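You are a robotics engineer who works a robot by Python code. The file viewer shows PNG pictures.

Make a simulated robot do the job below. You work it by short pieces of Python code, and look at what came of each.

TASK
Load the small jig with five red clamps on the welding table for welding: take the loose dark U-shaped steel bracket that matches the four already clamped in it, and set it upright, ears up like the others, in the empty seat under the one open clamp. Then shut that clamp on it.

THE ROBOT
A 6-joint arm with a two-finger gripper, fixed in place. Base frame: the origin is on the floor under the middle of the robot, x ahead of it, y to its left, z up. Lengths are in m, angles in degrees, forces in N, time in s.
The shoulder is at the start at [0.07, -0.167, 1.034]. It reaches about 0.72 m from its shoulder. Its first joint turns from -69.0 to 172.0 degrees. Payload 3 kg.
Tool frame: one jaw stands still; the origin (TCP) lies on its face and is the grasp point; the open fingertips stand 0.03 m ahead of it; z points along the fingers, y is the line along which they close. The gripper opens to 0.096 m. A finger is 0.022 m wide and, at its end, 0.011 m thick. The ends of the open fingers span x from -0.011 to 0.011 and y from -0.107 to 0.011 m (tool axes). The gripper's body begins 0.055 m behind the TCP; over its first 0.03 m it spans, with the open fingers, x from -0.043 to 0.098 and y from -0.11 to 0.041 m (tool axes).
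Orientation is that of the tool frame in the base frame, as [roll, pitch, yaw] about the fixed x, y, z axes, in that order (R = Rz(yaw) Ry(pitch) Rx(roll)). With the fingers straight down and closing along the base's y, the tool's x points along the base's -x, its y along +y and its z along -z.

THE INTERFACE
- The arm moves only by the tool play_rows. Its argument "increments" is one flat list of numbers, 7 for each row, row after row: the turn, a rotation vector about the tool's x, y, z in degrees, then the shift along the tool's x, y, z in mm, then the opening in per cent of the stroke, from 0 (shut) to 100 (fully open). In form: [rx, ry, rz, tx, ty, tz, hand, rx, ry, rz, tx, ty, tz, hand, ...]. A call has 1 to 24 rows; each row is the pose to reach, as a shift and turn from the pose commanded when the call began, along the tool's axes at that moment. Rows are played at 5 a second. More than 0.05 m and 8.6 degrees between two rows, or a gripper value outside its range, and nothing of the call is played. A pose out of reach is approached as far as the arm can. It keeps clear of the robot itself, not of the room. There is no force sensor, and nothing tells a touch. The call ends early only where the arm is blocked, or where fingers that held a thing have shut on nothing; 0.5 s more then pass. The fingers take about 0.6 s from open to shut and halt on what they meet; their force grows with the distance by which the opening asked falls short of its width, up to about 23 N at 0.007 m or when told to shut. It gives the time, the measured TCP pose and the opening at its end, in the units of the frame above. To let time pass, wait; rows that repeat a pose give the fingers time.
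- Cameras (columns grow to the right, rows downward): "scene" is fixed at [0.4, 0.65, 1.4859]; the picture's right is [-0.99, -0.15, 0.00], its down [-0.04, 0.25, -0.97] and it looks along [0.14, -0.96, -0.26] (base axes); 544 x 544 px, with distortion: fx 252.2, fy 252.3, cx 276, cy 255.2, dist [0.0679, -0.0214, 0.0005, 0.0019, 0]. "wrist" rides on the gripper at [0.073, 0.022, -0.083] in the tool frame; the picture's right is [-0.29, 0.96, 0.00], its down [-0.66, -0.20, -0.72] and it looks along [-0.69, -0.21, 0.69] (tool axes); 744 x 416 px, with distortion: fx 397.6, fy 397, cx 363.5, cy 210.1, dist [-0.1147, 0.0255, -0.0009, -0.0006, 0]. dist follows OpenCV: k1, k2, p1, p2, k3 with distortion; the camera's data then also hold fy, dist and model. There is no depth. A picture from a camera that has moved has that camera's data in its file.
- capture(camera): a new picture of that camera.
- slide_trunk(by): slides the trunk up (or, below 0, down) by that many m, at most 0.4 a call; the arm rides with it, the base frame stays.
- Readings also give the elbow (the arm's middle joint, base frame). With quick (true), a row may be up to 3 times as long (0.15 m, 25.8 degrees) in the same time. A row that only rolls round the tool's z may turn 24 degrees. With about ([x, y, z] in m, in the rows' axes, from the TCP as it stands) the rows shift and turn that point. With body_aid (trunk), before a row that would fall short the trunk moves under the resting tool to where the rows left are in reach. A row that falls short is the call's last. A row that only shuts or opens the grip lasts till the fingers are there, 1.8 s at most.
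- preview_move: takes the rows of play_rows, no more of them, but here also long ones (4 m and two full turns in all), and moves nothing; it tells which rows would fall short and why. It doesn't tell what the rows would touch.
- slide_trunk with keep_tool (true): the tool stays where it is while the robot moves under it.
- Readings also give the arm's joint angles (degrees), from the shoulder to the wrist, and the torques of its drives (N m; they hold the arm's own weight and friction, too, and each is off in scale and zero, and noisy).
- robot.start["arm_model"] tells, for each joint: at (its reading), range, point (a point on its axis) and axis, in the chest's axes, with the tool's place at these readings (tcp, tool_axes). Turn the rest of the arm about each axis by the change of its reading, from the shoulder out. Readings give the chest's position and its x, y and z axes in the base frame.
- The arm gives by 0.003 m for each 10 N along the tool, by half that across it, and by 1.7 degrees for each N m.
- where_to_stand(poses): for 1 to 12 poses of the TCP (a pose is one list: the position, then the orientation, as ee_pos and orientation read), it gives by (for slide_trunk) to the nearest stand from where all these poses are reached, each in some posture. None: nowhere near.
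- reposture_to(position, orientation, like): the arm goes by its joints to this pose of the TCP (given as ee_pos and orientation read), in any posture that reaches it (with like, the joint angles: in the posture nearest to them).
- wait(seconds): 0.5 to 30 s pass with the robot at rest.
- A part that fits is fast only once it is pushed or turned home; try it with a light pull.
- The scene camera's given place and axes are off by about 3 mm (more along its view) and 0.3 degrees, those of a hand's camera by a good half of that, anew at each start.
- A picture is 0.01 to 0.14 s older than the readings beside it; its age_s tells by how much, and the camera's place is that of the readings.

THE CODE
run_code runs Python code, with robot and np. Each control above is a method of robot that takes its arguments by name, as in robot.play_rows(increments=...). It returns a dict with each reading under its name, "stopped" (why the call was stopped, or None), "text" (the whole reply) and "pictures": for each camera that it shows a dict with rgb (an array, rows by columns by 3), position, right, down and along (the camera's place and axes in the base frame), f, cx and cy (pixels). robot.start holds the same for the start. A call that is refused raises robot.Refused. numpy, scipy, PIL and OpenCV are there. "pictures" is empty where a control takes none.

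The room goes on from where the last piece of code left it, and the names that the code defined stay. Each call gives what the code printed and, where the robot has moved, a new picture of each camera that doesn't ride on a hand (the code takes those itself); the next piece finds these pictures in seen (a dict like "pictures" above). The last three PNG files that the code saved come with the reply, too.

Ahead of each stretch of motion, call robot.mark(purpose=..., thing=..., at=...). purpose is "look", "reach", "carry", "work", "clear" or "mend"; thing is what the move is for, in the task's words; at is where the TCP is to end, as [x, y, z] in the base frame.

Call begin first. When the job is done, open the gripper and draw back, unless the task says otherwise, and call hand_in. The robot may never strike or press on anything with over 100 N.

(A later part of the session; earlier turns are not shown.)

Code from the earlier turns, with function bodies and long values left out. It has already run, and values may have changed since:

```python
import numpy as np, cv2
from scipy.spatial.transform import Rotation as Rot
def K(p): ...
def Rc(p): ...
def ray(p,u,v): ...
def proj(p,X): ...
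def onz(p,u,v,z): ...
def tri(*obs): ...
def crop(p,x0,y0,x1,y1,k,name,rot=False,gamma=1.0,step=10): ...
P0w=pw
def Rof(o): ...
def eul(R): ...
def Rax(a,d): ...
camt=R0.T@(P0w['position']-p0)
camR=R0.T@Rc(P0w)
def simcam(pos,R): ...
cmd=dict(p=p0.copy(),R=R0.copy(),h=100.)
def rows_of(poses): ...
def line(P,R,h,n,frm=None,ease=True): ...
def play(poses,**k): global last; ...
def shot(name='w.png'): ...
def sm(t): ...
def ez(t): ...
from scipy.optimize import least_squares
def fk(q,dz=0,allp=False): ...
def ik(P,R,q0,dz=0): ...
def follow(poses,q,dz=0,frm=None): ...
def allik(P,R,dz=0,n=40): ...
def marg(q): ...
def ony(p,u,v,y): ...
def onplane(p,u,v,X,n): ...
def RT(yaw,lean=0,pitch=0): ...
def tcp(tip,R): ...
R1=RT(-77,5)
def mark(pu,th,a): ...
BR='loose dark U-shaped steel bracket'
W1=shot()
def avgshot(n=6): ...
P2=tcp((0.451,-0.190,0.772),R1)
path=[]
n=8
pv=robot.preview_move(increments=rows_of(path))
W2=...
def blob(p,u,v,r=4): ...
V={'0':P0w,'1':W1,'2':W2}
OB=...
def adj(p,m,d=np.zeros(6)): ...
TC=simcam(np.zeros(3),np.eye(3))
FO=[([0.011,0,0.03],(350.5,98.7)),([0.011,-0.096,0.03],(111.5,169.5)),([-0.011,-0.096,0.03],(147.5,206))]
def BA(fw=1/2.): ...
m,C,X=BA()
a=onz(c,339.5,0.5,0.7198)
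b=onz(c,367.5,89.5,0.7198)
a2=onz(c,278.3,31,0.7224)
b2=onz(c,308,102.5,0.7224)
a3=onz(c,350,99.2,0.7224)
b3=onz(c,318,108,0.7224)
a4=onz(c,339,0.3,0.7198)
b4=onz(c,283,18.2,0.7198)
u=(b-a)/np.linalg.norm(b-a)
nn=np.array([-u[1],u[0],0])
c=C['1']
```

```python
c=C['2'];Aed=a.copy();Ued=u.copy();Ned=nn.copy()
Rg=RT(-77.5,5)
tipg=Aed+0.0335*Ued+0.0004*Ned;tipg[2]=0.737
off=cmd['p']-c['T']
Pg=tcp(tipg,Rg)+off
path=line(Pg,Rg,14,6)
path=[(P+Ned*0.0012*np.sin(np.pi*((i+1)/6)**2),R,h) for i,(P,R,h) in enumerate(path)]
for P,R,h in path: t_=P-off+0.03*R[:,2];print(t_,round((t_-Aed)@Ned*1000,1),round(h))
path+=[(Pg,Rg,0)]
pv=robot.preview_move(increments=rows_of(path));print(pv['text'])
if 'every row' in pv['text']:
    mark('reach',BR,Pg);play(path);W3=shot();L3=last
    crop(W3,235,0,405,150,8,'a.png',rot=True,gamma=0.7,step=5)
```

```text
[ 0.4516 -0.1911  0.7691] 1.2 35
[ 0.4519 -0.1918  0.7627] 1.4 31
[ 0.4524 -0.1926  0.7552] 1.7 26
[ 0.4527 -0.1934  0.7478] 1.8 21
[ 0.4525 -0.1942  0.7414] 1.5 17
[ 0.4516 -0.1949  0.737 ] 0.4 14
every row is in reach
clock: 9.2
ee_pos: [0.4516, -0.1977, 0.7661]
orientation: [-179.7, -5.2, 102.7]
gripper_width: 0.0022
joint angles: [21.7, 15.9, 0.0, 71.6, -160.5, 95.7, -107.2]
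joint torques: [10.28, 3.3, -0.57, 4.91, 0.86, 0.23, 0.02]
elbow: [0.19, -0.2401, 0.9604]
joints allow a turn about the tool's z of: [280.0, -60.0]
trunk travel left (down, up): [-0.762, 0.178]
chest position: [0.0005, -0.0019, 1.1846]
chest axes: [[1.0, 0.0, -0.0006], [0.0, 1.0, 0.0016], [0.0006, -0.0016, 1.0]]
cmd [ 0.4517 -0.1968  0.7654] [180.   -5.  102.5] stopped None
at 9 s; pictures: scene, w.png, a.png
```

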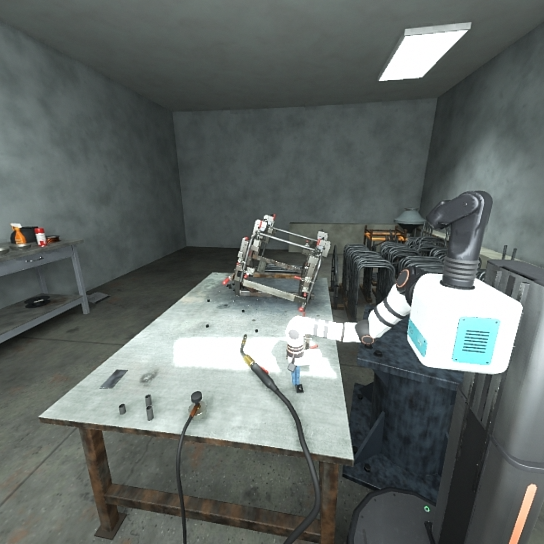

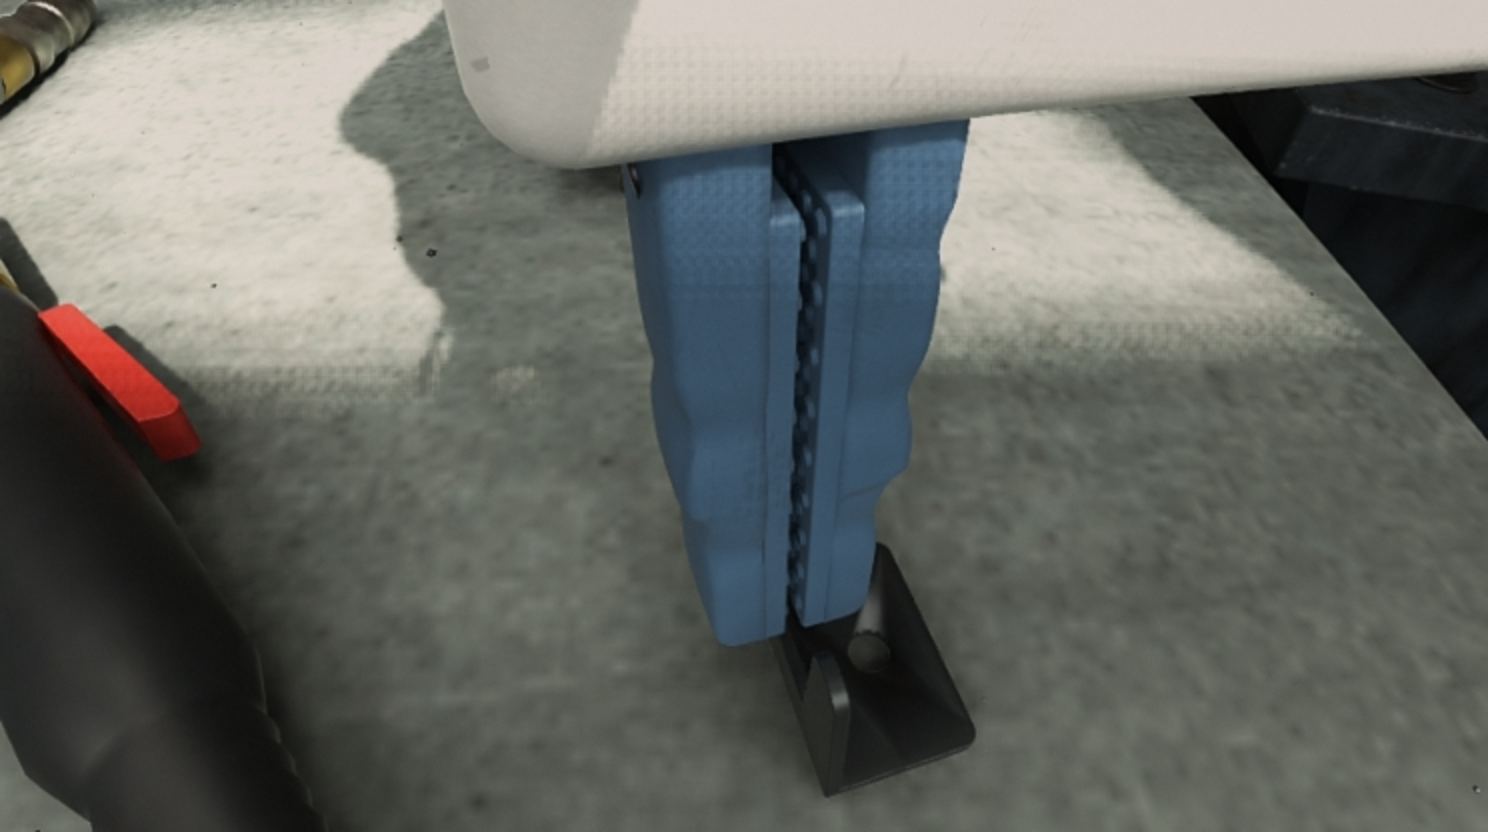

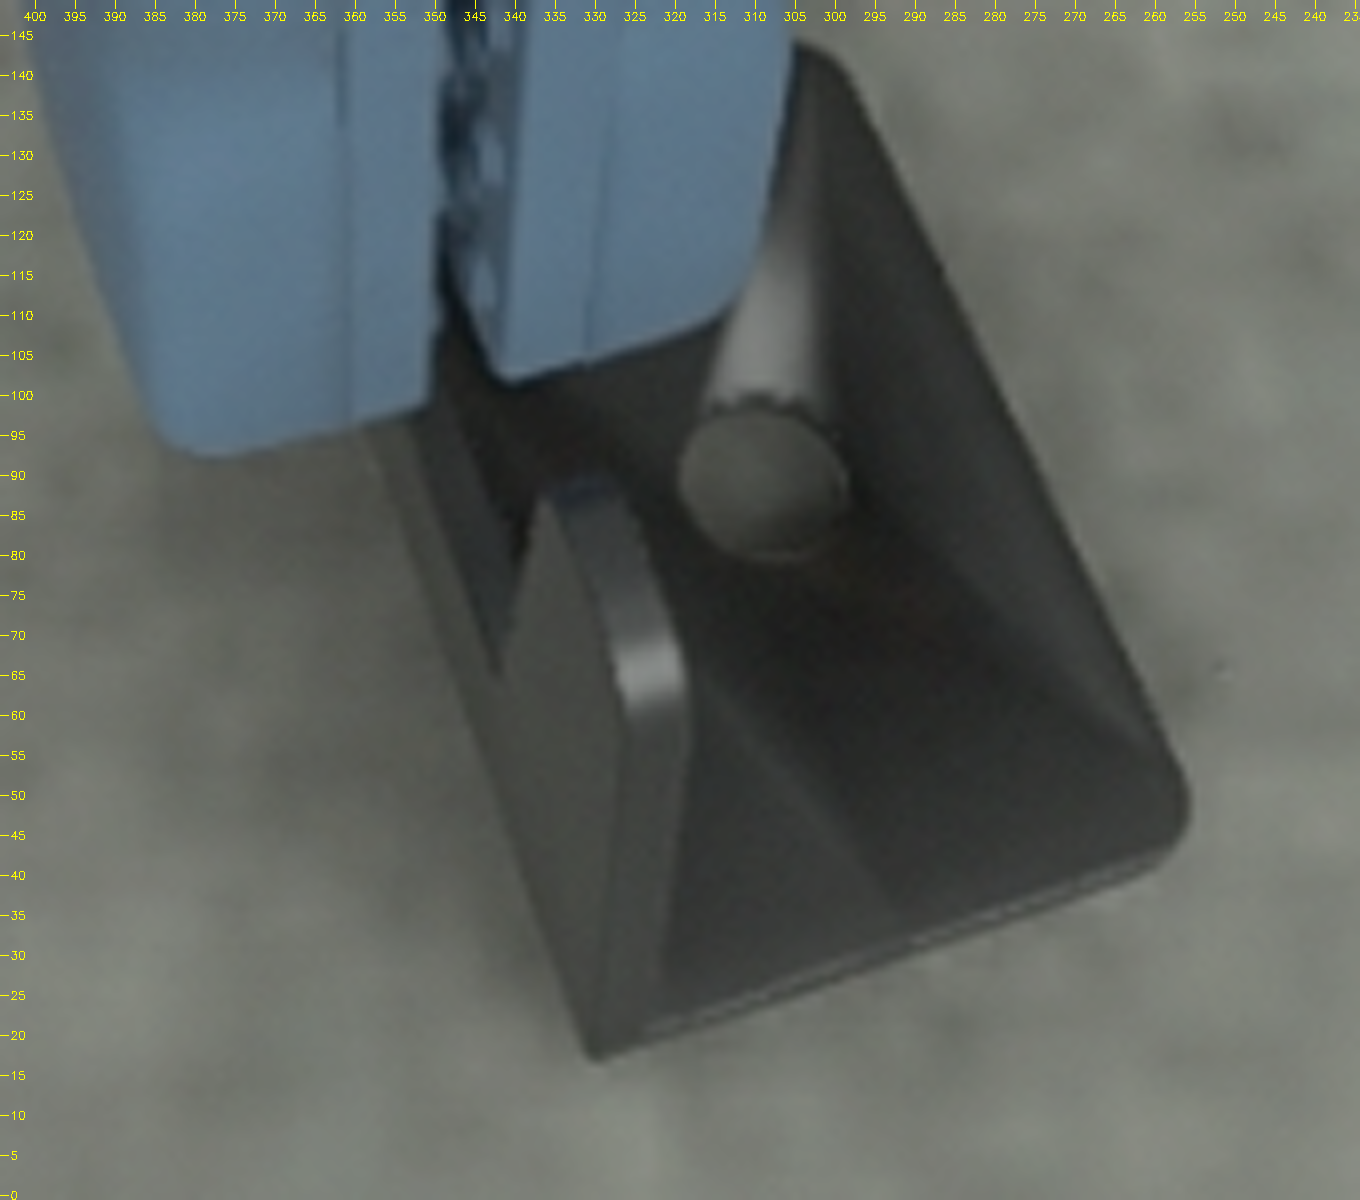

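```python
V['3']=W3
OB['s1']['3']=blob(W3,527.5,289);OB['s2']['3']=blob(W3,543.5,295.8,3)
OB['s3']={'2':blob(W2,604.6,231.2,3),'3':blob(W3,636.5,272.7,3),'1':blob(W1,738.3,111.8,3)}
OB['s4']={'2':(273.5,41),'3':(251.7,66.2)}
m,C,X=BA()
c=C['3']
a=onz(c,330.3,16.3,0.7198);b=onz(c,358.3,92,0.7198);print('outer bottom edge',a,b,np.degrees(np.arctan2(*(b-a)[[1,0]])))
a2=onz(c,257.5,56,0.7224);b2=onz(c,297.5,138,0.7224);print('foot edge',a2,b2,np.degrees(np.arctan2(*(b2-a2)[[1,0]])))
b4=onz(c,261.5,40,0.7198);print(b4,np.degrees(np.arctan2(*(a-b4)[[1,0]])))
print('hole',onz(c,309,88.7,0.721),X['hole'])
print(onplane(c,327.7,67,a,Ned))
# bracket frame: origin at middle of outer bottom edge, x toward the foot, z up
Rb=np.array([-Ned,Ued,[0,0,1]]).T;print(np.linalg.det(Rb));Ob=a+0.02075*Ued
Rtb=c['Rt'].T@Rb;Otb=c['Rt'].T@(Ob-c['T']);print(Rtb,Otb)
def toolfor(O,yaw):
    R=Rax('z',yaw)@Rtb.T;return np.array(O)-R@Otb,R
seatpts=[[0.4663,-0.3594,0.7435],[0.4665,-0.3832,0.7435],[0.4964,-0.3597,0.7435],[0.4968,-0.384,0.7435],[0.478,-0.349,0.7435],[0.478,-0.394,0.7435]]
for O in [(0.4675,-0.3715,0.741),(0.4675,-0.3715,0.752),(0.475,-0.373,0.756),(0.50,-0.373,0.765)]:
    P,R=toolfor(O,0);print(O,proj(adj(simcam(P,R),m),seatpts).round().tolist())
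for O,y in [((0.49,-0.33,0.785),50),((0.49,-0.345,0.775),35),((0.49,-0.32,0.785),70)]:
    P,R=toolfor(O,y);print(O,y,proj(adj(simcam(P,R),m),seatpts).round().tolist())
```

```text
mount [-0.15  2.05  1.91 -0.06 -0.05  0.04] cost 23.67423199013031
0 [-0.09  0.1  -0.09  0.01 -0.01  0.01]
1 [ 0.24 -0.54  0.22 -0.08  0.09 -0.01]
2 [-0.19  0.2  -0.52  0.1  -0.01 -0.1 ]
3 [ 0.04  0.19  0.36 -0.06 -0.06  0.04]
screw2 [ 0.4241 -0.3599  0.7456] {'0': [0.2, 0.7], '1': [-0.5, -0.0], '2': [0.2, -0.1]}
screw [ 0.4414 -0.3617  0.7445] {'0': [0.0, -0.0], '1': [0.0, 0.0]}
cn [ 0.4032 -0.3347  0.7386] {'0': [-0.1, -0.6], '1': [2.0, 1.2], '2': [-0.7, -0.7]}
cf [ 0.5025 -0.336   0.7395] {'1': [-0.2, -0.3], '2': [0.2, 0.2]}
foot [ 0.4033 -0.3348  0.7194] {'0': [0.2, -0.7], '1': [-0.0, -0.1], '2': [0.2, 0.4]}
nut [ 0.688  -0.5519  0.7253] {'0': [-0.0, 0.3], '1': [-0.1, -0.2], '2': [0.0, 0.1]}
s1 [ 0.534  -0.3086  0.7201] {'1': [0.1, -0.0], '2': [-0.3, 0.3], '3': [0.2, -0.3]}
s2 [ 0.5431 -0.3145  0.722 ] {'1': [-0.3, -0.1], '2': [0.7, -0.7], '3': [-0.3, 0.7]}
hole [ 0.4327 -0.186   0.7203] {'0': [-0.2, 0.2], '2': [-0.0, -0.1]}
ff [ 0.4977 -0.3591  0.745 ] {'1': [0.2, 0.3], '2': [-0.2, -0.3]}
fence [ 0.4634 -0.3596  0.743 ] {'0': [-0.2, 0.5], '1': [-0.1, -0.3]}
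hend [ 0.3677 -0.3692  0.79  ] {'0': [-0.0, 0.0], '1': [-0.0, -0.0]}
h2top [ 0.437  -0.4198  0.8327] {'0': [0.0, -0.2], '1': [0.0, 0.1]}
spindle [ 0.3901 -0.369   0.8249] {'0': [0.0, -0.2], '1': [0.0, 0.1]}
ear [ 0.4448 -0.1732  0.7495] {'0': [0.1, -0.1], '2': [0.0, 0.0]}
s3 [ 0.5925 -0.2986  0.7203] {'2': [-0.3, 0.2], '3': [0.2, -0.2], '1': [0.0, 0.0]}
s4 [ 0.415  -0.1753  0.7236] {'2': [0.1, 0.1], '3': [-0.1, -0.1]}
outer bottom edge [ 0.4435 -0.1622  0.7198] [ 0.4502 -0.1892  0.7198] -75.93282216290997
foot edge [ 0.4175 -0.1724  0.7224] [ 0.4254 -0.2053  0.7224] -76.5835588316209
[ 0.4193 -0.168   0.7198] 13.297732134993892
hole [ 0.4329 -0.1862  0.721 ] [ 0.4327 -0.186   0.7203]
[ 0.4448 -0.1681  0.7485]
0.9999999999999998
[[ 0.0007 -0.9962  0.0862]
 [-0.9999 -0.001  -0.003 ]
 [ 0.0031 -0.0861 -0.9963]] [ 0.0103 -0.0003  0.0475]
(0.4675, -0.3715, 0.741) [[363.0, 107.0], [342.0, 45.0], [287.0, 127.0], [258.0, 68.0], [342.0, 138.0], [297.0, 23.0]]
(0.4675, -0.3715, 0.752) [[364.0, 94.0], [344.0, 34.0], [292.0, 113.0], [265.0, 57.0], [344.0, 124.0], [302.0, 14.0]]
(0.475, -0.373, 0.756) [[384.0, 88.0], [366.0, 29.0], [312.0, 107.0], [287.0, 51.0], [363.0, 118.0], [325.0, 8.0]]
(0.5, -0.373, 0.765) [[444.0, 63.0], [432.0, 2.0], [372.0, 81.0], [353.0, 24.0], [421.0, 93.0], [394.0, -19.0]]
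(0.49, -0.33, 0.785) 50 [[441.0, 11.0], [480.0, -41.0], [382.0, -34.0], [419.0, -94.0], [404.0, 15.0], [476.0, -86.0]]
(0.49, -0.345, 0.775) 35 [[421.0, 30.0], [445.0, -30.0], [350.0, 4.0], [369.0, -62.0], [385.0, 45.0], [428.0, -73.0]]
(0.49, -0.32, 0.785) 70 [[463.0, 28.0], [513.0, -6.0], [426.0, -35.0], [480.0, -76.0], [427.0, 20.0], [526.0, -47.0]]
at 9 s; pictures: none, as the robot has not moved
```

```python
Rb=Rax('z',193.5);Ob=a+0.02075*Rb[:,1]
Rtb=c['Rt'].T@Rb;Otb=c['Rt'].T@(Ob-c['T'])
Oh=np.array([0.478,-0.3715,0.755])
steps=np.r_[1.5,[8.5]*22,5.0];yaws=193.5-np.cumsum(steps)
dP=cmd['p']-c['T'];dR=Rot.from_matrix(c['Rt'].T@cmd['R']).as_rotvec()
path=[]
for i,yw in enumerate(yaws):
    t=(i+1)/24
    O=np.array([Ob[0]+(Oh[0]-Ob[0])*sm((t-0.05)/0.65)+0.008*np.sin(np.pi*t**2),Ob[1]+(Oh[1]-Ob[1])*sm((t-0.06)/0.92),Ob[2]+0.06*ez(t/0.3)-(Ob[2]+0.06-Oh[2])*sm((t-0.6)/0.4)])
    P,R=toolfor(O,yw);path.append((P+dP*(1-t),R@Rot.from_rotvec(dR*(1-t)).as_matrix(),0))
pv=robot.preview_move(increments=rows_of(path));print(pv['text'])
if 'every row' in pv['text']:
    mark('carry',BR,path[-1][0]);play(path);W4=shot();L4=last
    crop(W4,235,0,425,150,7,'a.png',rot=True,gamma=0.7,step=5)
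    crop(seen['scene'],260,280,350,380,10,'c.png')
```

```text
would fall short: row 23, 24 (row 23: joint 6 at its end (1 is at the shoulder); short by 0.002 m and 124.0 degrees; another posture of the arm reaches the last pose; with body_aid the robot looks for a place from which the rows are in reach)
at 9 s; pictures: scene
```

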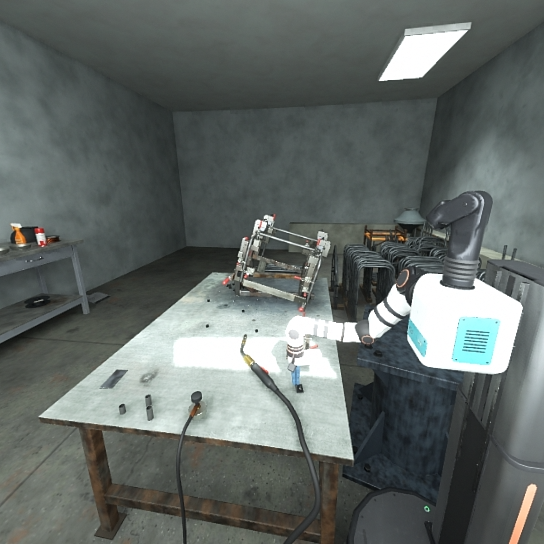

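```python
def rows_of(poses):
    out=[];prev=np.zeros(3)
    for P,R,h in poses:
        rv=Rot.from_matrix(cmd['R'].T@R).as_rotvec(degrees=True);nr=np.linalg.norm(rv)
        if nr>1:
            alt=rv*(nr-360)/nr
            if np.linalg.norm(alt-prev)<np.linalg.norm(rv-prev):rv=alt
        prev=rv
        out+=list(rv)+list(cmd['R'].T@(np.array(P)-cmd['p'])*1000)+[h]
    return [float(x) for x in out]
print(np.array(rows_of(path)).reshape(-1,7)[-4:])
pv=robot.preview_move(increments=rows_of(path));print(pv['text'])
if 'every row' in pv['text']:
    mark('carry',BR,path[-1][0]);play(path);W4=shot();L4=last
    crop(W4,235,0,425,150,7,'a.png',rot=True,gamma=0.7,step=5)
    crop(robot.capture(camera='scene')['pictures']['scene'],260,280,350,380,10,'c.png')
```

```text
[[ -14.8466    0.2203  170.7789 -152.3792   -7.6215  -55.1751    0.    ]
 [ -15.5961    0.2485  179.2421 -156.257    -7.9111  -52.5665    0.    ]
 [ -16.3487    0.279   187.705  -158.3519   -8.0513  -50.7473    0.    ]
 [ -16.7918    0.3032  192.6816 -158.4877   -8.8665  -50.0399    0.    ]]
every row is in reach
clock: 14.5
ee_pos: [0.4804, -0.3585, 0.8025]
orientation: [-179.9, -4.7, -91.0]
gripper_width: 0.0022
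joint angles: [32.9, 31.5, 0.0, 55.3, -158.6, 90.7, 73.6]
joint torques: [12.18, 6.05, -0.58, 5.39, 0.67, -0.1, -0.04]
elbow: [0.2158, -0.3039, 1.0092]
joints allow a turn about the tool's z of: [90.0, -240.0]
trunk travel left (down, up): [-0.762, 0.178]
chest position: [0.0005, -0.0017, 1.1846]
chest axes: [[1.0, 0.0, -0.0009], [0.0, 1.0, 0.0023], [0.0009, -0.0023, 1.0]]
cmd [ 0.4781 -0.3571  0.8014] [-179.8266   -4.9409  -90.9272] stopped None
at 14 s; pictures: scene, w.png, a.png, c.png
```

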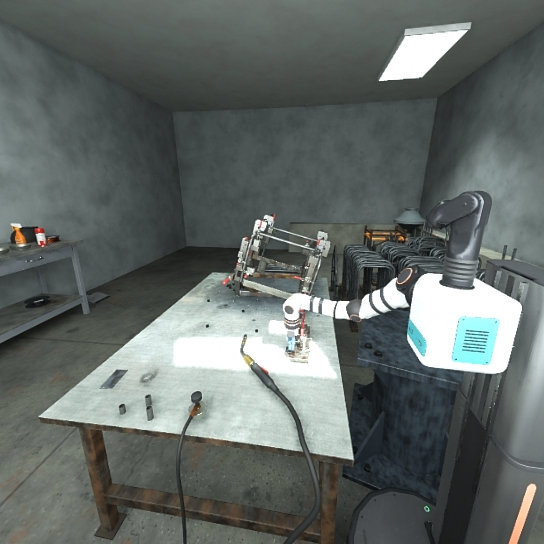

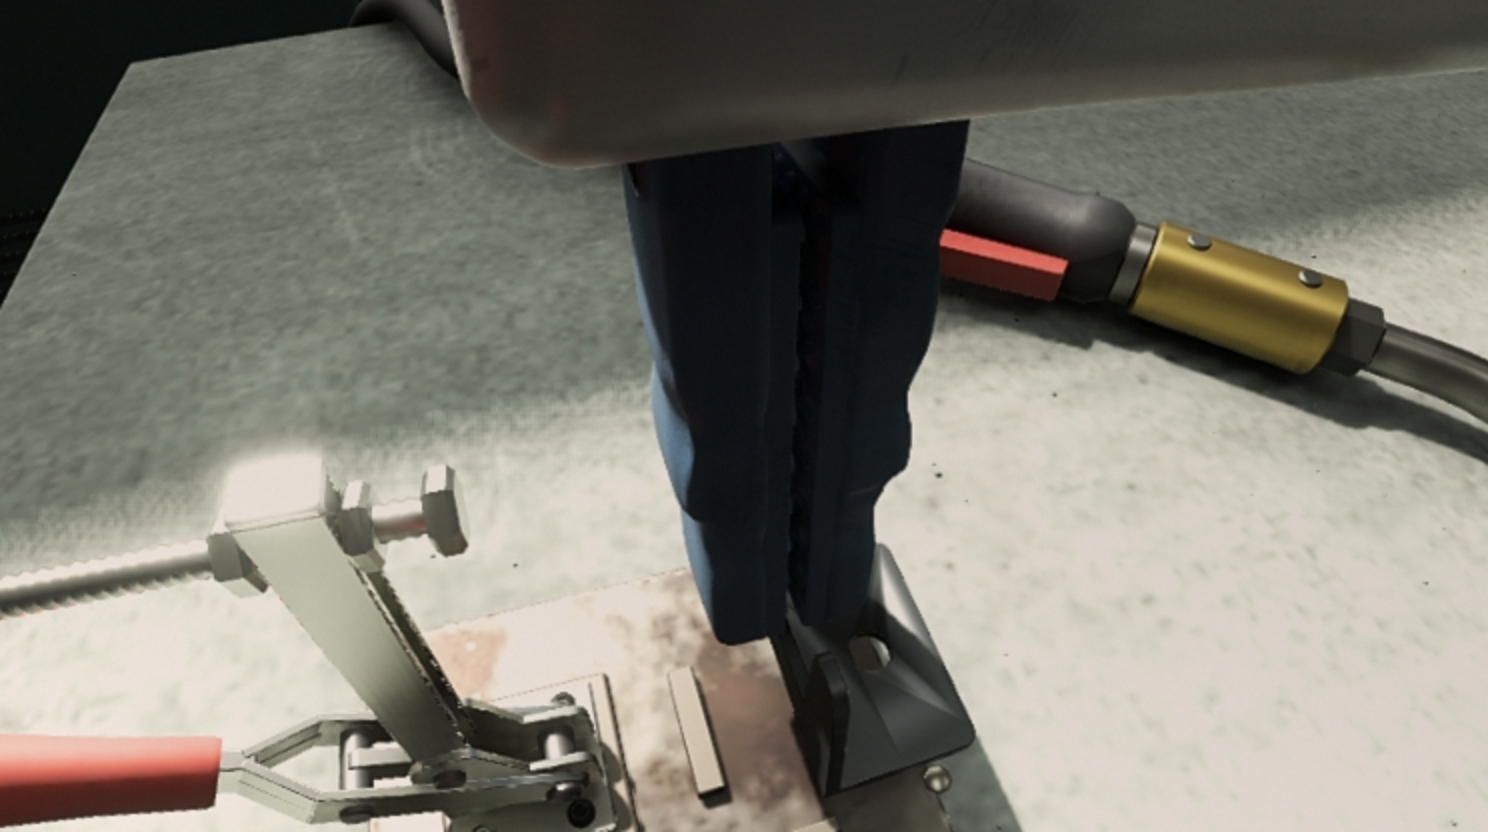

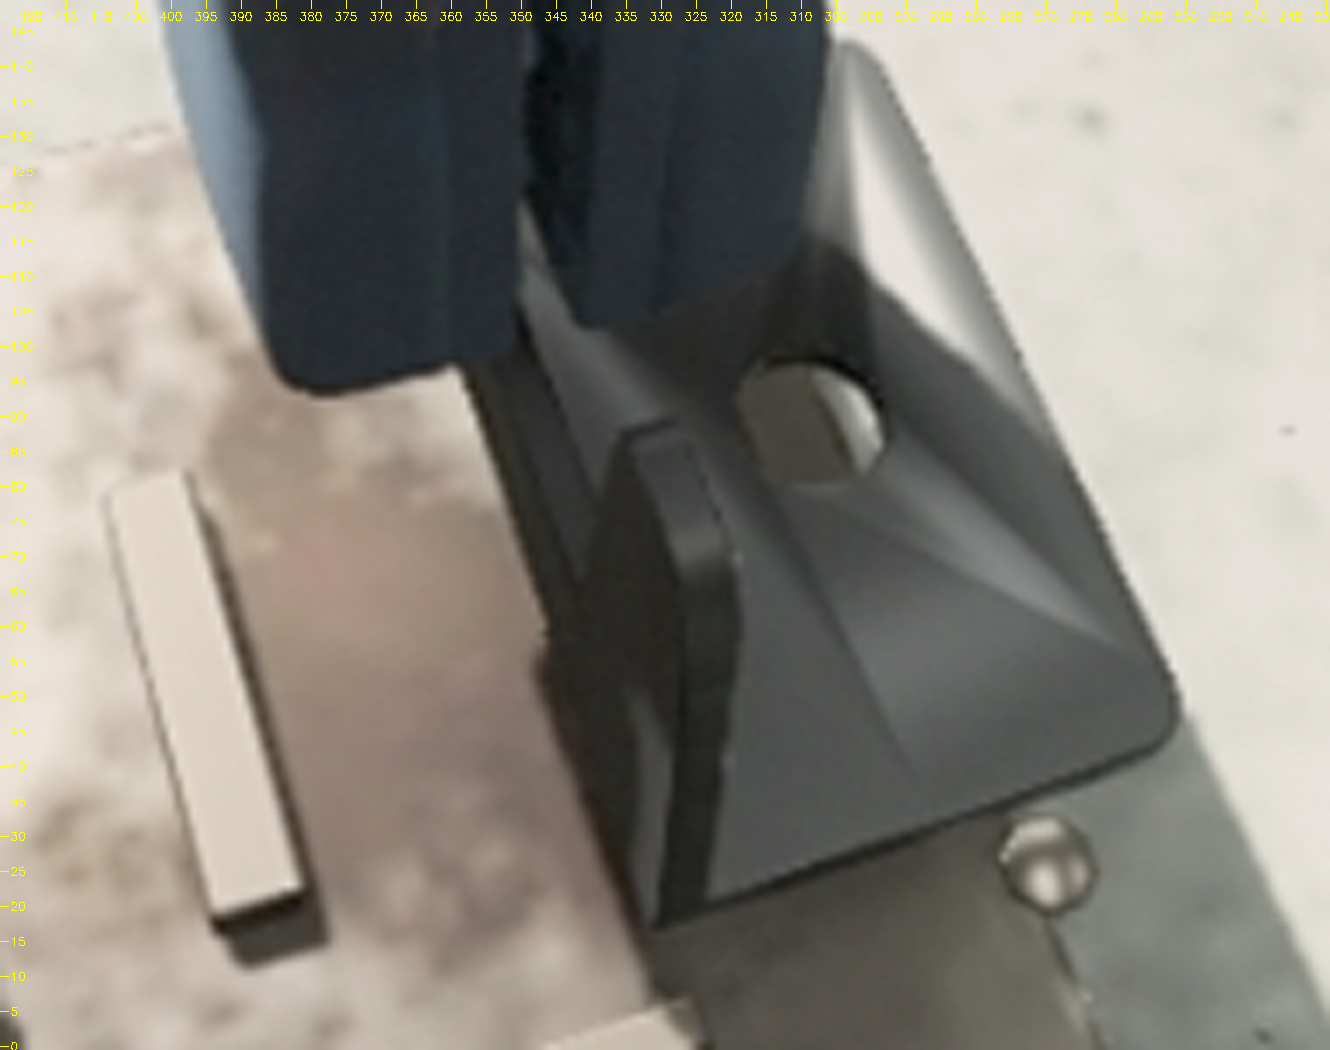

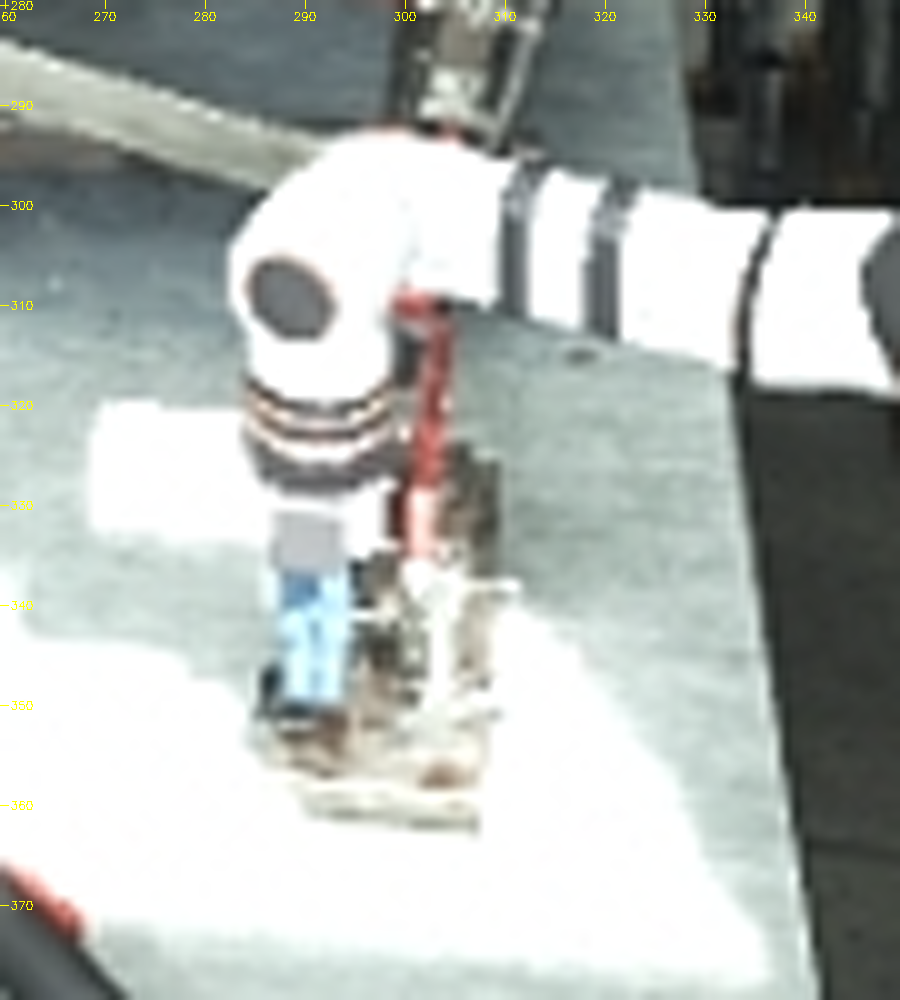

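```python
V['4']=W4
OB['s1']['4']=blob(W4,274.5,178.5);OB['s2']['4']=blob(W4,260.5,165,3);OB['s3']['4']=blob(W4,132.5,180,3)
OB['n0']={'1':(564.5,200.5),'4':(397.7,82)};OB['n0o']={'1':(558.3,200.5),'4':(409.3,78.5)}
OB['n1']={'1':(557,223.3),'4':(381.3,22.3)};OB['n1o']={'1':(551,223.3),'4':(394,18.3)}
OB['mid']={'1':(573,232),'4':(326.5,6.7)};OB['ball']={'1':(595.5,226.3),'4':(275,26),'0':(314.5,248)}
OB['hole']['3']=(309,88.7)
m,C,X=BA()
c=C['4'];O=c['T']+c['Rt']@Otb;print('bracket now',O,eul(c['Rt']@Rtb))
zs=np.mean([X[k][2] for k in('n0','n0o','n1','n1o','mid')]);print(zs)
for nme,q in [('n0',(397.7,82)),('n1',(381.3,22.3)),('mid',(326.5,6.7)),('mid',(346,0))]:print(nme,onz(c,*q,zs))
for nme,q in [('near0',(564.5,200.7)),('near1',(557,223.3)),('far0',(602.3,199.7)),('far1',(593,222.8)),('side0',(589.7,189.3)),('side1',(577.3,189.5)),('mid0',(573,232.3)),('mid1',(561,232.3)),('n2',(548.3,246)),('f2',(582,244.7))]: print(nme,onz(C['1'],*q,zs))
crop(W4,420,0,744,200,4,'a.png',rot=True,gamma=1.3)
```

```text
mount [-0.96  2.77  1.49 -0.2  -0.12  0.24] cost 348.30926551647957
0 [-0.7  -0.04  0.03 -0.33  0.05 -0.19]
1 [-0.03 -1.51 -0.26 -0.3   0.14 -0.42]
2 [ 0.32  0.    0.71  0.13 -0.17 -0.22]
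3 [ 0.66  0.08  0.34 -0.04 -0.08  0.24]
4 [-0.26  1.29 -0.92  0.04  1.11  0.51]
screw2 [ 0.4242 -0.3636  0.7454] {'0': [-0.5, 0.5], '1': [-0.0, -0.5], '2': [-0.1, 0.1]}
screw [ 0.44   -0.3639  0.7465] {'0': [-0.1, 0.1], '1': [-0.0, -0.1]}
cn [ 0.4034 -0.3377  0.7386] {'0': [-0.4, -0.7], '1': [2.7, 0.5], '2': [-0.7, -0.4]}
cf [ 0.5043 -0.3426  0.7374] {'1': [-0.0, -0.1], '2': [0.0, 0.1]}
foot [ 0.4034 -0.3383  0.7189] {'0': [-0.3, -0.9], '1': [0.3, -0.8], '2': [0.0, 0.8]}
nut [ 0.69   -0.561   0.7253] {'0': [-1.1, 0.7], '1': [1.6, -0.5], '2': [-1.2, -0.1]}
s1 [ 0.5376 -0.315   0.7173] {'1': [1.5, -0.5], '2': [0.5, -0.0], '3': [0.2, 0.7], '4': [6.6, -2.7]}
s2 [ 0.5475 -0.3235  0.7165] {'1': [-1.3, 0.3], '2': [0.3, -1.6], '3': [-1.9, 0.3], '4': [-2.8, 1.4]}
hole [ 0.4341 -0.1877  0.7195] {'0': [0.3, -0.2], '2': [-0.1, 0.2], '3': [0.1, -0.1]}
ff [ 0.4991 -0.3659  0.7432] {'1': [0.4, 0.6], '2': [-0.4, -0.5]}
fence [ 0.4618 -0.3619  0.7454] {'0': [-0.3, 0.8], '1': [-0.2, -0.3]}
hend [ 0.3668 -0.3709  0.7913] {'0': [-0.0, 0.0], '1': [-0.0, -0.0]}
h2top [ 0.435  -0.4214  0.8345] {'0': [0.0, -0.3], '1': [0.1, 0.1]}
spindle [ 0.389  -0.3707  0.8263] {'0': [0.1, -0.2], '1': [0.1, 0.1]}
ear [ 0.4463 -0.1749  0.7487] {'0': [0.6, -0.4], '2': [0.1, 0.2]}
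s3 [ 0.6126 -0.3221  0.7026] {'2': [3.8, 1.3], '3': [1.3, -1.3], '1': [-3.5, 8.5], '4': [39.3, -0.2]}
s4 [ 0.416  -0.1768  0.722 ] {'2': [-0.1, -0.1], '3': [0.1, 0.1]}
n0 [ 0.463  -0.36    0.7476] {'1': [-0.5, 0.1], '4': [-0.2, 0.1]}
n0o [ 0.4585 -0.36    0.7473] {'1': [-0.2, 0.0], '4': [-0.1, 0.1]}
n1 [ 0.4627 -0.3829  0.7486] {'1': [-0.3, 0.1], '4': [-0.1, 0.1]}
n1o [ 0.4582 -0.3828  0.7483] {'1': [0.1, -0.0], '4': [0.0, -0.0]}
mid [ 0.4784 -0.3933  0.7489] {'1': [-0.2, 0.0], '4': [-0.1, 0.1]}
ball [ 0.4985 -0.3922  0.7448] {'1': [-0.2, 0.0], '4': [-0.0, -0.1], '0': [1.2, 0.4]}
bracket now [ 0.4782 -0.3714  0.7537] [0.2964 1.1846 0.3858]
0.7481314030630085
n0 [ 0.4629 -0.3603  0.7481]
n1 [ 0.4626 -0.3828  0.7481]
mid [ 0.4785 -0.3932  0.7481]
mid [ 0.4716 -0.3932  0.7481]
near0 [ 0.4631 -0.3596  0.7481]
near1 [ 0.4631 -0.3832  0.7481]
far0 [ 0.4927 -0.3604  0.7481]
far1 [ 0.4928 -0.3845  0.7481]
side0 [ 0.4796 -0.3495  0.7481]
side1 [ 0.4701 -0.3492  0.7481]
mid0 [ 0.4791 -0.3943  0.7481]
mid1 [ 0.469  -0.3936  0.7481]
n2 [ 0.4622 -0.4094  0.7481]
f2 [ 0.4912 -0.4099  0.7481]
at 14 s; pictures: a.png
```

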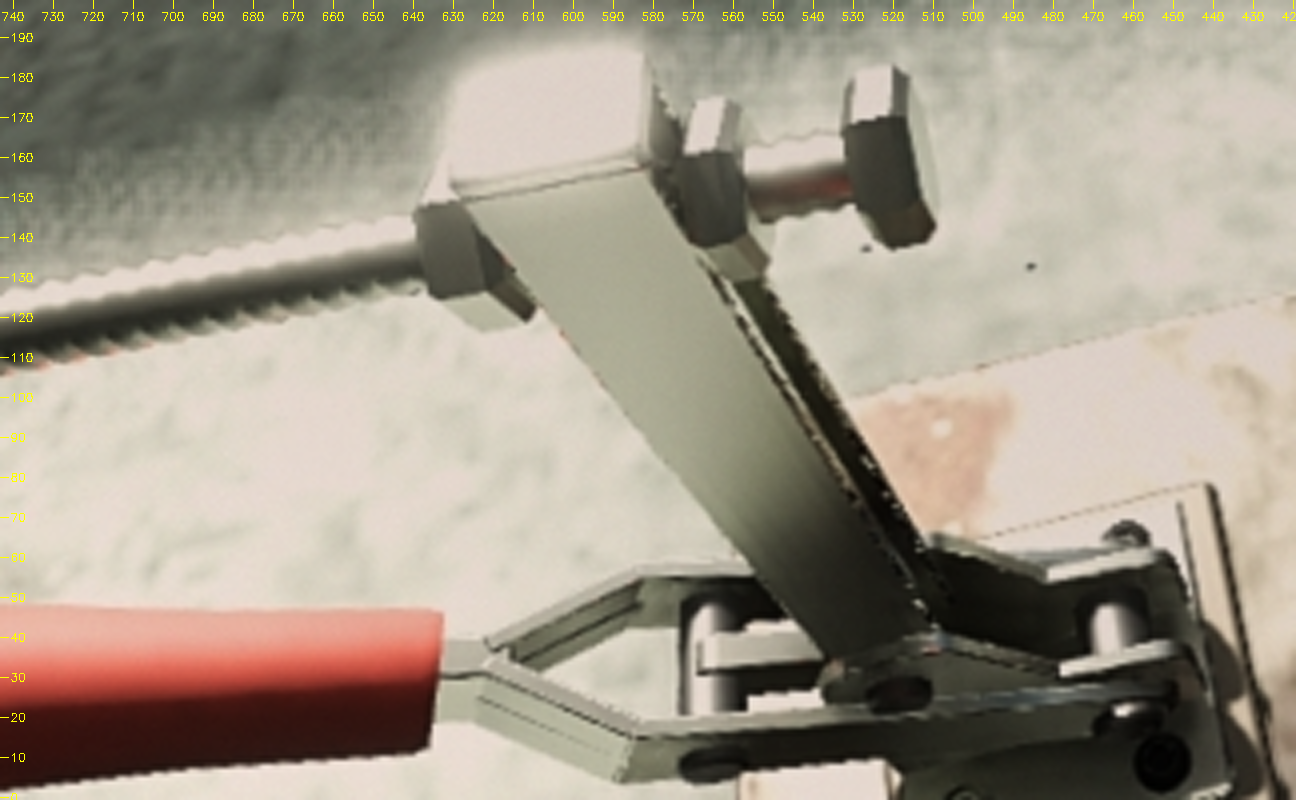

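```python
sv={k:OB[k].pop('4') for k in('s1','s2','s3')}
m,C,X=BA()
for k in sv:print(k,sv[k],proj(C['4'],X[k]))
crop(W4,60,110,340,240,5,'a.png',rot=True,gamma=1.5)
```

```text
mount [-0.37  1.69  2.28 -0.07 -0.07  0.07] cost 25.46816743516167
0 [-0.14  0.13 -0.14  0.03  0.01  0.01]
1 [ 0.24 -0.58  0.24 -0.09  0.1  -0.01]
2 [-0.22  0.09 -0.41  0.1   0.01 -0.1 ]
3 [-0.01  0.26  0.37 -0.09 -0.08  0.02]
4 [ 0.13  0.02 -0.06  0.   -0.   -0.  ]
screw2 [ 0.4237 -0.36    0.7456] {'0': [0.1, 0.6], '1': [-0.5, -0.1], '2': [0.2, -0.1]}
screw [ 0.4408 -0.3617  0.7447] {'0': [0.0, -0.0], '1': [0.0, 0.0]}
cn [ 0.4028 -0.3348  0.7387] {'0': [-0.1, -0.7], '1': [2.1, 1.1], '2': [-0.7, -0.7]}
cf [ 0.502  -0.3363  0.7394] {'1': [-0.2, -0.2], '2': [0.2, 0.2]}
foot [ 0.4029 -0.335   0.7194] {'0': [0.2, -0.7], '1': [0.1, -0.2], '2': [0.1, 0.4]}
nut [ 0.6871 -0.5519  0.7254] {'0': [-0.1, 0.3], '1': [-0.1, -0.3], '2': [0.0, 0.1]}
s1 [ 0.5336 -0.3091  0.7198] {'1': [0.0, -0.0], '2': [-0.3, 0.2], '3': [0.2, -0.2]}
s2 [ 0.5427 -0.3149  0.7217] {'1': [-0.3, -0.1], '2': [0.7, -0.7], '3': [-0.3, 0.8]}
hole [ 0.4324 -0.1863  0.7205] {'0': [-0.2, 0.2], '2': [0.1, 0.2], '3': [-0.2, -0.2]}
ff [ 0.4972 -0.3594  0.7448] {'1': [0.2, 0.3], '2': [-0.2, -0.3]}
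fence [ 0.4627 -0.3596  0.7433] {'0': [-0.2, 0.5], '1': [-0.1, -0.2]}
hend [ 0.3673 -0.3691  0.79  ] {'0': [-0.0, 0.0], '1': [-0.0, -0.0]}
h2top [ 0.4364 -0.4198  0.8327] {'0': [0.0, -0.2], '1': [0.1, 0.1]}
spindle [ 0.3896 -0.369   0.8249] {'0': [0.1, -0.2], '1': [0.1, 0.1]}
ear [ 0.4445 -0.1735  0.7496] {'0': [0.2, -0.1], '2': [0.0, 0.0]}
s3 [ 0.5921 -0.2991  0.72  ] {'2': [-0.3, 0.2], '3': [0.2, -0.2], '1': [0.0, 0.0]}
s4 [ 0.414  -0.1762  0.7212] {'2': [-0.1, -0.1], '3': [0.1, 0.1]}
n0 [ 0.4658 -0.3599  0.7428] {'1': [-0.0, 0.0], '4': [-0.0, 0.0]}
n0o [ 0.4612 -0.3599  0.7425] {'1': [0.2, -0.0], '4': [0.1, -0.1]}
n1 [ 0.4654 -0.3834  0.7435] {'1': [-0.3, 0.1], '4': [-0.1, 0.1]}
n1o [ 0.4608 -0.3834  0.7432] {'1': [-0.1, 0.0], '4': [-0.0, 0.0]}
mid [ 0.4818 -0.3942  0.7434] {'1': [-0.2, 0.0], '4': [-0.1, 0.1]}
ball [ 0.5029 -0.3931  0.739 ] {'1': [0.4, 0.0], '4': [0.1, -0.1], '0': [0.2, 0.0]}
s1 (np.float64(273.9790110500648), np.float64(177.7312179764183)) [[299.2333 184.862 ]]
s2 (np.float64(260.1499756927564), np.float64(165.0)) [[278.8252 182.7567]]
s3 (np.float64(129.41074020319303), np.float64(182.4833091436865)) [[217.4727 220.2181]]
at 14 s; pictures: a.png
```

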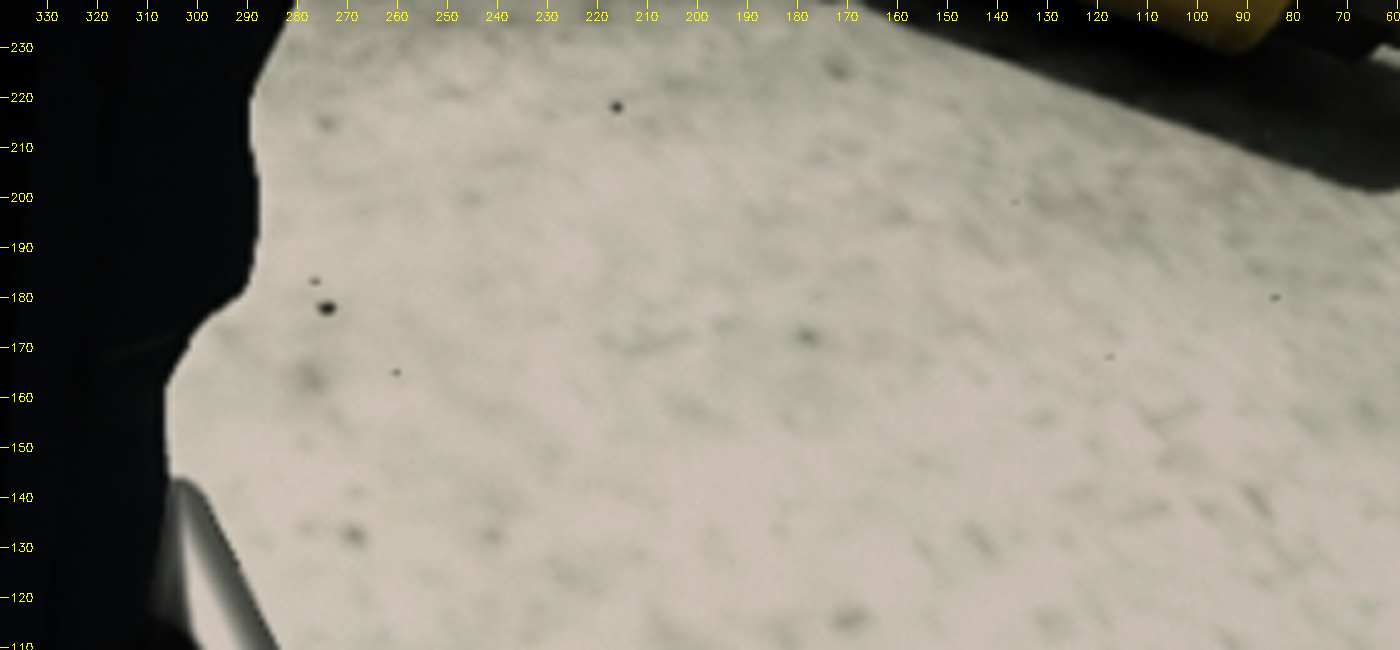

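```python
OB['s3']['4']=blob(W4,216,218,3)
import io,contextlib
with contextlib.redirect_stdout(io.StringIO()): m,C,X=BA()
print(m,X['s1'],X['s3'],X['foot'])
c=C['3'];zt=0.7194
a=onz(c,330.5,16.5,zt);b=onz(c,358.8,96.5,zt);print('outer',a,b,np.degrees(np.arctan2(*(b-a)[[1,0]])))
a2=onz(c,257.5,56,zt+.0026);b2=onz(c,297.5,138,zt+.0026);print('foot edge',np.degrees(np.arctan2(*(b2-a2)[[1,0]])))
b4=onz(c,261.5,40,zt);print(np.degrees(np.arctan2(*(a-b4)[[1,0]])))
Rb=Rax('z',193.4);h=onz(c,309,88.7,zt+0.0013);print('hole',Rb.T@(h-a),'edge',Rb.T@(a2-a),Rb.T@(b2-a),Rb.T@(onz(c,305,144.2,zt+.0026)-a))
Ob=a+0.0208*Rb[:,1];Rtb=c['Rt'].T@Rb;Otb=c['Rt'].T@(Ob-c['T'])
c=C['4'];O=c['T']+c['Rt']@Otb;print('bracket now',O,eul(c['Rt']@Rtb),c['T'])
zs=np.mean([X[k][2] for k in('n0','n0o','n1','n1o','mid')]);print(zs)
for nme,q in [('n0',(397.7,82)),('n1',(381.3,22.3)),('n0o',(409.3,78.5)),('n1o',(394,18.3)),('mid',(326.5,6.7)),('mid',(346,0))]:print(nme,onz(c,*q,zs))
print(onz(c,530,100,0.74),onz(c,402,131,0.74))
for nme,q in [('near0',(564.5,200.7)),('near1',(557,223.3)),('far0',(602.3,199.7)),('far1',(593,222.8)),('side0',(589.7,189.3)),('side1',(577.3,189.5)),('mid0',(573,232.3)),('mid1',(561,232.3)),('n2',(548.3,246)),('f2',(582,244.7))]: print(nme,onz(C['1'],*q,zs))
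print(onz(C['0'],327.5,194,0.74),onz(C['0'],149,233,0.74))
```

```text
[-0.3676  1.9143  2.2747 -0.0199 -0.0727  0.0766] [ 0.5339 -0.3096  0.7193] [ 0.5929 -0.2999  0.7191] [ 0.4029 -0.3352  0.7194]
outer [ 0.4433 -0.1625  0.7194] [ 0.45   -0.1912  0.7194] -76.84316901317693
foot edge -76.65062293234944
13.074407805977799
hole [0.0159 0.0207 0.0013] edge [0.0276 0.0037 0.0026] [0.0277 0.0376 0.0026] [0.026  0.0411 0.0026]
bracket now [ 0.4796 -0.3723  0.7543] [ 0.2614  0.0566 -0.2038] [ 0.4795 -0.3585  0.8011]
0.7432976590392687
n0 [ 0.4656 -0.3601  0.7433]
n1 [ 0.4653 -0.3833  0.7433]
n0o [ 0.461  -0.3602  0.7433]
n1o [ 0.4606 -0.3833  0.7433]
mid [ 0.4817 -0.3941  0.7433]
mid [ 0.4745 -0.3941  0.7433]
[ 0.4162 -0.336   0.74  ] [ 0.4699 -0.3367  0.74  ]
near0 [ 0.4656 -0.3598  0.7433]
near1 [ 0.4657 -0.3837  0.7433]
far0 [ 0.4956 -0.3602  0.7433]
far1 [ 0.4959 -0.3847  0.7433]
side0 [ 0.4823 -0.3494  0.7433]
side1 [ 0.4726 -0.3491  0.7433]
mid0 [ 0.4821 -0.3948  0.7433]
mid1 [ 0.4718 -0.3942  0.7433]
n2 [ 0.4651 -0.4102  0.7433]
f2 [ 0.4945 -0.4103  0.7433]
[ 0.4027 -0.3346  0.74  ] [ 0.3988 -0.6139  0.74  ]
at 14 s; pictures: none, as the robot has not moved
```

```python
SEAT=np.array([0.4667,-0.3716,0.7403]);JY=-0.8
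def delta_to(c,O,yaw):
    P,R=toolfor(O,yaw)
    return cmd['p']+(P-c['T']),cmd['R']@(c['Rt'].T@R)
P,R=delta_to(C['4'],SEAT+[0,0,0.0052],JY)
mark('carry',BR,toolfor(SEAT,JY)[0]);play(line(P,R,0,4));W5=shot();L5=last
crop(W5,235,0,425,150,7,'a.png',rot=True,gamma=0.7,step=5)
```

```text
clock: 15.7
ee_pos: [0.4664, -0.3561, 0.7935]
orientation: [-179.8, -5.2, -91.4]
gripper_width: 0.0022
joint angles: [28.6, 32.4, 0.0, 59.7, -157.0, 90.6, 75.6]
joint torques: [10.78, 6.84, -0.57, 5.36, 0.8, -0.1, 0.04]
elbow: [0.1983, -0.3069, 1.0012]
joints allow a turn about the tool's z of: [90.0, -240.0]
trunk travel left (down, up): [-0.762, 0.178]
chest position: [0.0005, -0.0017, 1.1846]
chest axes: [[1.0, 0.0, -0.0009], [0.0, 1.0, 0.0023], [0.0009, -0.0023, 1.0]]
cmd [ 0.4653 -0.3562  0.7926] [-179.7631   -5.2007  -91.5289] stopped None
at 16 s; pictures: scene, w.png, a.png
```

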